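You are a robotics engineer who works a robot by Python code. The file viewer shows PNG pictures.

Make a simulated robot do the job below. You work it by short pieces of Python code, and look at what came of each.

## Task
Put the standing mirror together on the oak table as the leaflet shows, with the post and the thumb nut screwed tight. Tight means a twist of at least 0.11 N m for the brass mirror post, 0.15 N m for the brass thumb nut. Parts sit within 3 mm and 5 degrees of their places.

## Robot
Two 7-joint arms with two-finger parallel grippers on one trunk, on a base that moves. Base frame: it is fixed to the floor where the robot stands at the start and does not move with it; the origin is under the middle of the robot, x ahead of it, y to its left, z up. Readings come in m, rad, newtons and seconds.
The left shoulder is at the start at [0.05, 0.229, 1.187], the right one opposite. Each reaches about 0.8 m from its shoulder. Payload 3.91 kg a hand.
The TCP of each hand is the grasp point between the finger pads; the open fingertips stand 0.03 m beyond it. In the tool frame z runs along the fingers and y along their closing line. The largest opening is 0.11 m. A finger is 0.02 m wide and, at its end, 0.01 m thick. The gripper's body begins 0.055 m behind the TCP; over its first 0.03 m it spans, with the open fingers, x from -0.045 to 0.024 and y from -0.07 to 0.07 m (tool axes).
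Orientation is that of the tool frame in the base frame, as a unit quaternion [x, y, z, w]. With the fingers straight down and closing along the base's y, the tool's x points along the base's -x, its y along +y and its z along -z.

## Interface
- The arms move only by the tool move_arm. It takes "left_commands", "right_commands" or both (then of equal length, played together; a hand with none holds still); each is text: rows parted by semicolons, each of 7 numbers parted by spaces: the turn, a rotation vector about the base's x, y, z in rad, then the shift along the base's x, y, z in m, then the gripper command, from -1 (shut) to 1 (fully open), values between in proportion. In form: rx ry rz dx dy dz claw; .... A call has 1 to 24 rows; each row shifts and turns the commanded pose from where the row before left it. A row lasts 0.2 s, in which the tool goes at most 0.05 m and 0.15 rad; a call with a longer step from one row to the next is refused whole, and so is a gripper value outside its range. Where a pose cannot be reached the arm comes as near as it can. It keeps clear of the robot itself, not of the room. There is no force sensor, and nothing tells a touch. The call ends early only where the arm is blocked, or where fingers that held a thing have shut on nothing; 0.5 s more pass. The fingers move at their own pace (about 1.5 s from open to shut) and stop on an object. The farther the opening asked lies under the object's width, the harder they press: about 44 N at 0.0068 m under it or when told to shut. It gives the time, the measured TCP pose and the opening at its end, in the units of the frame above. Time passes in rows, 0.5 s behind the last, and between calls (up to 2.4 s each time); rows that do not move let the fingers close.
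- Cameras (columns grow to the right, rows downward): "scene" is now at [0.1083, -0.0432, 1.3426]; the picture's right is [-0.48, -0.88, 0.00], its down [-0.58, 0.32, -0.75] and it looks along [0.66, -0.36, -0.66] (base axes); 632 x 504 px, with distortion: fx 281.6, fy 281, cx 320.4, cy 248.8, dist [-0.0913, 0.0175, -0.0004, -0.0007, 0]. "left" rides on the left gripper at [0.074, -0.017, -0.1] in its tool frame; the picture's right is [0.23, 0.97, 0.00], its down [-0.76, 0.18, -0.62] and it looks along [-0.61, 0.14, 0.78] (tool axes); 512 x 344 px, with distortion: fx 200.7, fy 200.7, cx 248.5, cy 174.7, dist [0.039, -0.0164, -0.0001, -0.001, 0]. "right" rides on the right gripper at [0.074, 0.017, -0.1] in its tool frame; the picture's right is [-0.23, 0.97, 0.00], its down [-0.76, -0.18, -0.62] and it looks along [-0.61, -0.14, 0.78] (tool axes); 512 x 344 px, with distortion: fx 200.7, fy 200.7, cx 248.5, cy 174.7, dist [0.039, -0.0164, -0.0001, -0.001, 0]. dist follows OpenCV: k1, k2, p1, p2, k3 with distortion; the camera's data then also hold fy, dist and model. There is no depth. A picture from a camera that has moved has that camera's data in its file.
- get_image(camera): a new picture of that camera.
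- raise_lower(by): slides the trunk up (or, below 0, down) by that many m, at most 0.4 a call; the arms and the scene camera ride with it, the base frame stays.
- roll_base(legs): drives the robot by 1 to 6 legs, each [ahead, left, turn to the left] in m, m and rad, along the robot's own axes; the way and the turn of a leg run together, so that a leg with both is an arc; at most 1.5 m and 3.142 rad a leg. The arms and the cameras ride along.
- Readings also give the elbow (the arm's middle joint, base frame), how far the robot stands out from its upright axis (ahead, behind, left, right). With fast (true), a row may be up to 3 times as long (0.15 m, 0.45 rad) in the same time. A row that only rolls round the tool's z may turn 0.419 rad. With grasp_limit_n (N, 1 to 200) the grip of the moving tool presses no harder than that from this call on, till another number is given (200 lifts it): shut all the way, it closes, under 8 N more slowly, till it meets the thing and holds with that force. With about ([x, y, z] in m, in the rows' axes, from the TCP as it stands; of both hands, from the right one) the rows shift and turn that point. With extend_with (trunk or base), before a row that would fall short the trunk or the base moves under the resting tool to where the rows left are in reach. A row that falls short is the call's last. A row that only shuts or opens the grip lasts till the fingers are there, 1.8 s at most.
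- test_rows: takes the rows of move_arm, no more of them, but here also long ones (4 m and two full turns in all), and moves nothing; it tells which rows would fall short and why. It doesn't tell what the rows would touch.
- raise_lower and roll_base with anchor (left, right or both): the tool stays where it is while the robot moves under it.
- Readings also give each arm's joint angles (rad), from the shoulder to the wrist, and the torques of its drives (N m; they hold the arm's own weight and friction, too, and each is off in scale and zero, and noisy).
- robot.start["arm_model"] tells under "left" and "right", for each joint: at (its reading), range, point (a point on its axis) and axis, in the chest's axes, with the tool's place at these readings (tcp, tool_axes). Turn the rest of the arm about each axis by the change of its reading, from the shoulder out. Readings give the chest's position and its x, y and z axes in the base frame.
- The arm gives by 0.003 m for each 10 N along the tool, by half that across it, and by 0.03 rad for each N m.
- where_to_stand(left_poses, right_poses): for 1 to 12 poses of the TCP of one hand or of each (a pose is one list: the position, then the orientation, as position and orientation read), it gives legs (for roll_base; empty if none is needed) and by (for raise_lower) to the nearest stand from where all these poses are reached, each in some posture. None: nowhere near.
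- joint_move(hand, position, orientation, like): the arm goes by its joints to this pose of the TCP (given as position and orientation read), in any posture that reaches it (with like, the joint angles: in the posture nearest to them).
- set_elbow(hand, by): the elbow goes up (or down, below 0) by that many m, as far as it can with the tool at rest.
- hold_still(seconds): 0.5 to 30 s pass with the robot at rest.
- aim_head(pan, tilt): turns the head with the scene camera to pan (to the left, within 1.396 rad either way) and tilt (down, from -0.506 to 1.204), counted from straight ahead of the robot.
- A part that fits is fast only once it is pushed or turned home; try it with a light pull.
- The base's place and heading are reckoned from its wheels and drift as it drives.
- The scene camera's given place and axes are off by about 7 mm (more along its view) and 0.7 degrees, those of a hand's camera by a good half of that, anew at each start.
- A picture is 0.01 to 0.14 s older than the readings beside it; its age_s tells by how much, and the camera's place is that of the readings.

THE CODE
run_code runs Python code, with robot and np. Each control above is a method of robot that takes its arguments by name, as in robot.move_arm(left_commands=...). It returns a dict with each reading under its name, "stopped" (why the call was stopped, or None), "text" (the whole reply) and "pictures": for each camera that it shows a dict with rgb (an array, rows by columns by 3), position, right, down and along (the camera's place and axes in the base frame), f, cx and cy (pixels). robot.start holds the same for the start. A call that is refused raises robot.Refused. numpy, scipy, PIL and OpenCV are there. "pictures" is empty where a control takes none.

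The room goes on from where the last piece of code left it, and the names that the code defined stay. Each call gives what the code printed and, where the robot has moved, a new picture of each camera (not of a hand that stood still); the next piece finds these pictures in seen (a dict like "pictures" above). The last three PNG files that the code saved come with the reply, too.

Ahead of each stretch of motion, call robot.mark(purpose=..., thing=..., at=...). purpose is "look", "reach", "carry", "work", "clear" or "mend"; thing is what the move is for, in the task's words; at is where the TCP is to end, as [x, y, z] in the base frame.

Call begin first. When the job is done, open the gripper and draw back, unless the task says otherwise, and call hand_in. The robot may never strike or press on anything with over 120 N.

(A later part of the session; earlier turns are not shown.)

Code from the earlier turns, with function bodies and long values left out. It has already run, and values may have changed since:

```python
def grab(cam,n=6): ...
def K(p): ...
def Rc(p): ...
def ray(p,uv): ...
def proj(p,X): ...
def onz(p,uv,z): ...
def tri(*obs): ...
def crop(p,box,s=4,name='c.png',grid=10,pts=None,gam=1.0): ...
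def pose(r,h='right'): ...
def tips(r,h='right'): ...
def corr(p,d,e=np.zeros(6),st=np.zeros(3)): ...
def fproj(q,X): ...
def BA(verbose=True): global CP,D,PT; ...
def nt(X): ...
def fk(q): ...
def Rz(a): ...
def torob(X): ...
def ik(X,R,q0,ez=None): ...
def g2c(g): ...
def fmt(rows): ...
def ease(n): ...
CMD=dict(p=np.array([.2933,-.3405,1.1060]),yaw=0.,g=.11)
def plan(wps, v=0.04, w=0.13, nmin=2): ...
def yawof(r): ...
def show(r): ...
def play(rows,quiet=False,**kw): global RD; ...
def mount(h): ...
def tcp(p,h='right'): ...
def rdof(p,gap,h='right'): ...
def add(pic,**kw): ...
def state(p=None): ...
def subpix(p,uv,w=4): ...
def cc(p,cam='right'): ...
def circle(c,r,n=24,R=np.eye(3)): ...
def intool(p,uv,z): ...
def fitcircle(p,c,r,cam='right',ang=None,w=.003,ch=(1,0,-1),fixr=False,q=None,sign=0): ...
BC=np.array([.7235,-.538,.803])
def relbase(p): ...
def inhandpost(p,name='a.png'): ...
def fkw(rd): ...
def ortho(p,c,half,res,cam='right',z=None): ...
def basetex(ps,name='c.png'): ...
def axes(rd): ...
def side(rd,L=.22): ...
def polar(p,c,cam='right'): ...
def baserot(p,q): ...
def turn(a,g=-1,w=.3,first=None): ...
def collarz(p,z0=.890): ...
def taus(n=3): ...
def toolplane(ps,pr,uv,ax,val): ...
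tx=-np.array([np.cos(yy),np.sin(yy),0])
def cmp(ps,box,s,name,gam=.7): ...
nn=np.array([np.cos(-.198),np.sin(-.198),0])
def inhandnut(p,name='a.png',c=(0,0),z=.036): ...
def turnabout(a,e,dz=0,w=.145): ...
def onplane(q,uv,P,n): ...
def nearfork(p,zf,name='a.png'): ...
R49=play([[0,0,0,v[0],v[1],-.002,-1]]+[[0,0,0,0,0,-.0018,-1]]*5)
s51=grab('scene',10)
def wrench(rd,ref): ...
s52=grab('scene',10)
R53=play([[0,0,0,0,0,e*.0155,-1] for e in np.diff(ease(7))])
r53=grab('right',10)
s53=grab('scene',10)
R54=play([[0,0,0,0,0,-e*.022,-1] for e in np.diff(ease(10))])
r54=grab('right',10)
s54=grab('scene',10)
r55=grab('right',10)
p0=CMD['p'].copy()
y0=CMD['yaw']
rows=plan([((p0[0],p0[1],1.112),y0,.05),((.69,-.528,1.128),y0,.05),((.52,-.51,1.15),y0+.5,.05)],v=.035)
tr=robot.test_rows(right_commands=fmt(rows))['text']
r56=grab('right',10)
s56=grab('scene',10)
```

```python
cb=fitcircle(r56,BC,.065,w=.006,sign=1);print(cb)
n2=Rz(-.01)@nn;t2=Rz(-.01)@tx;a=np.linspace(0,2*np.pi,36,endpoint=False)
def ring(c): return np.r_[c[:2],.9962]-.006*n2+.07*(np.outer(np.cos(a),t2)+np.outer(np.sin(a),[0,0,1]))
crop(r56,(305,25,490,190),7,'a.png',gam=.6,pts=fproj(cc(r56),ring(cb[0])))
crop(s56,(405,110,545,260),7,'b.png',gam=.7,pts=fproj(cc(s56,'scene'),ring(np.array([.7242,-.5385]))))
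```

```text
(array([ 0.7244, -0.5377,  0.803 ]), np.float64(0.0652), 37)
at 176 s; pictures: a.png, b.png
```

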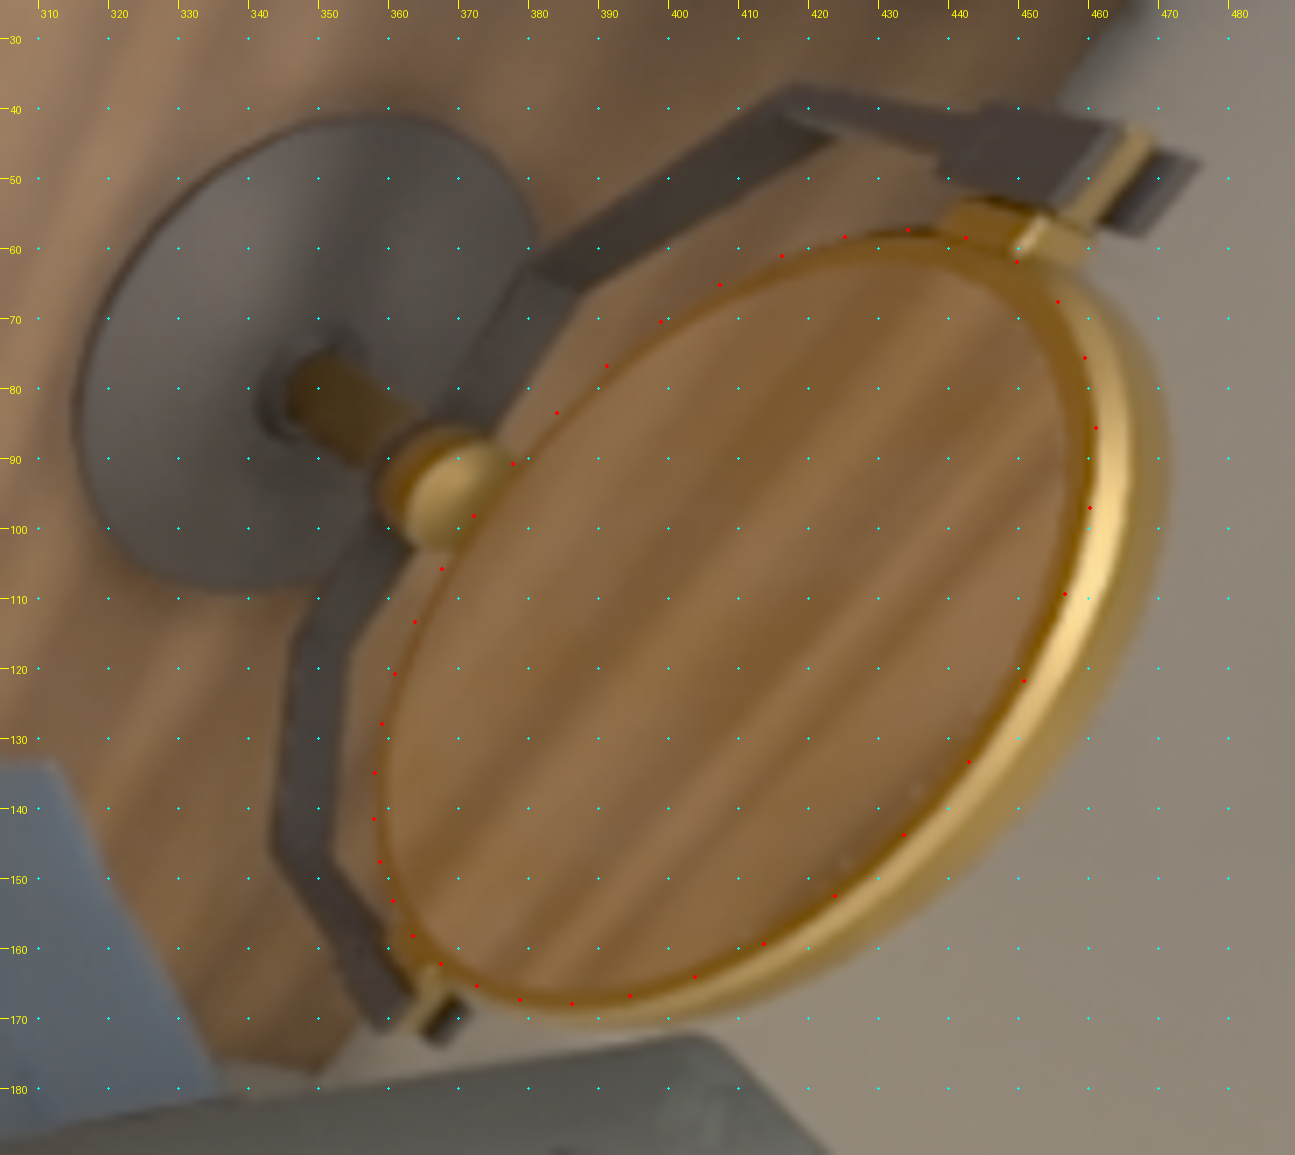

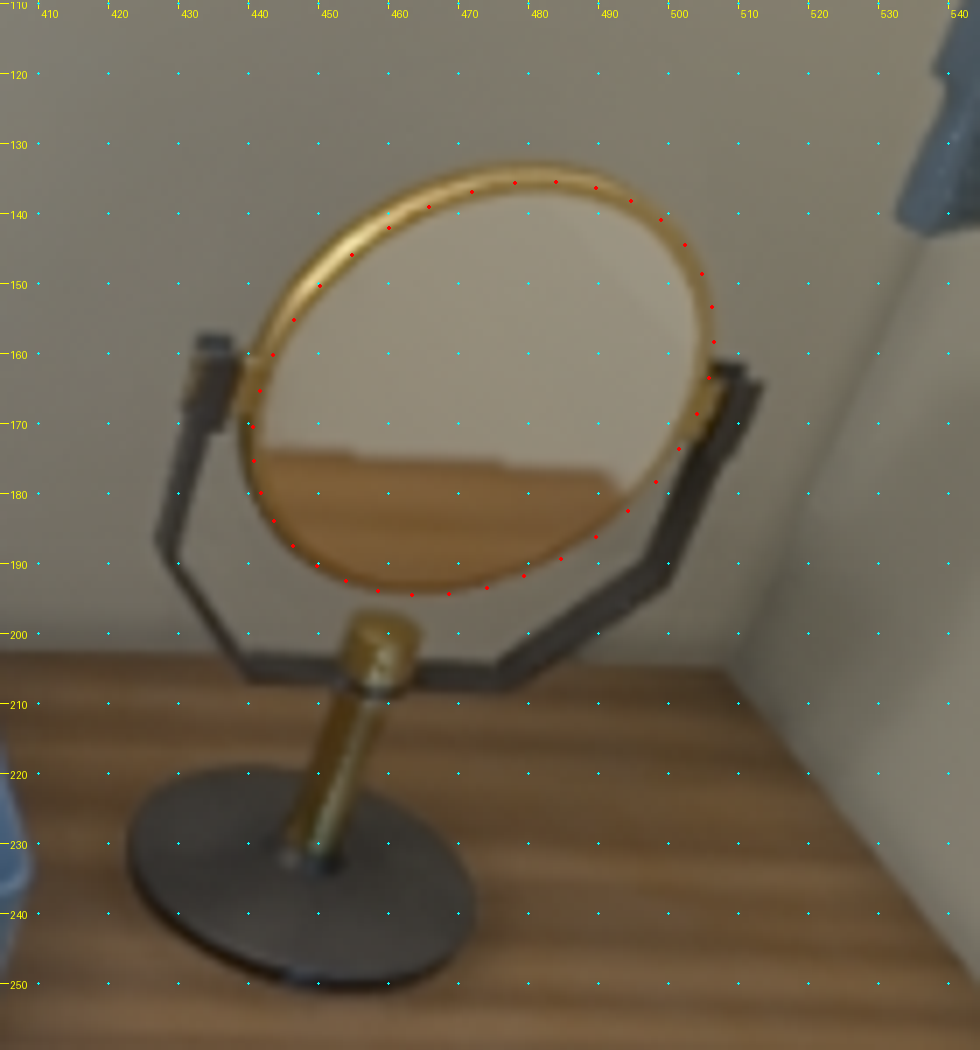

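Request:
hand_in()

```text
Handed in.
```

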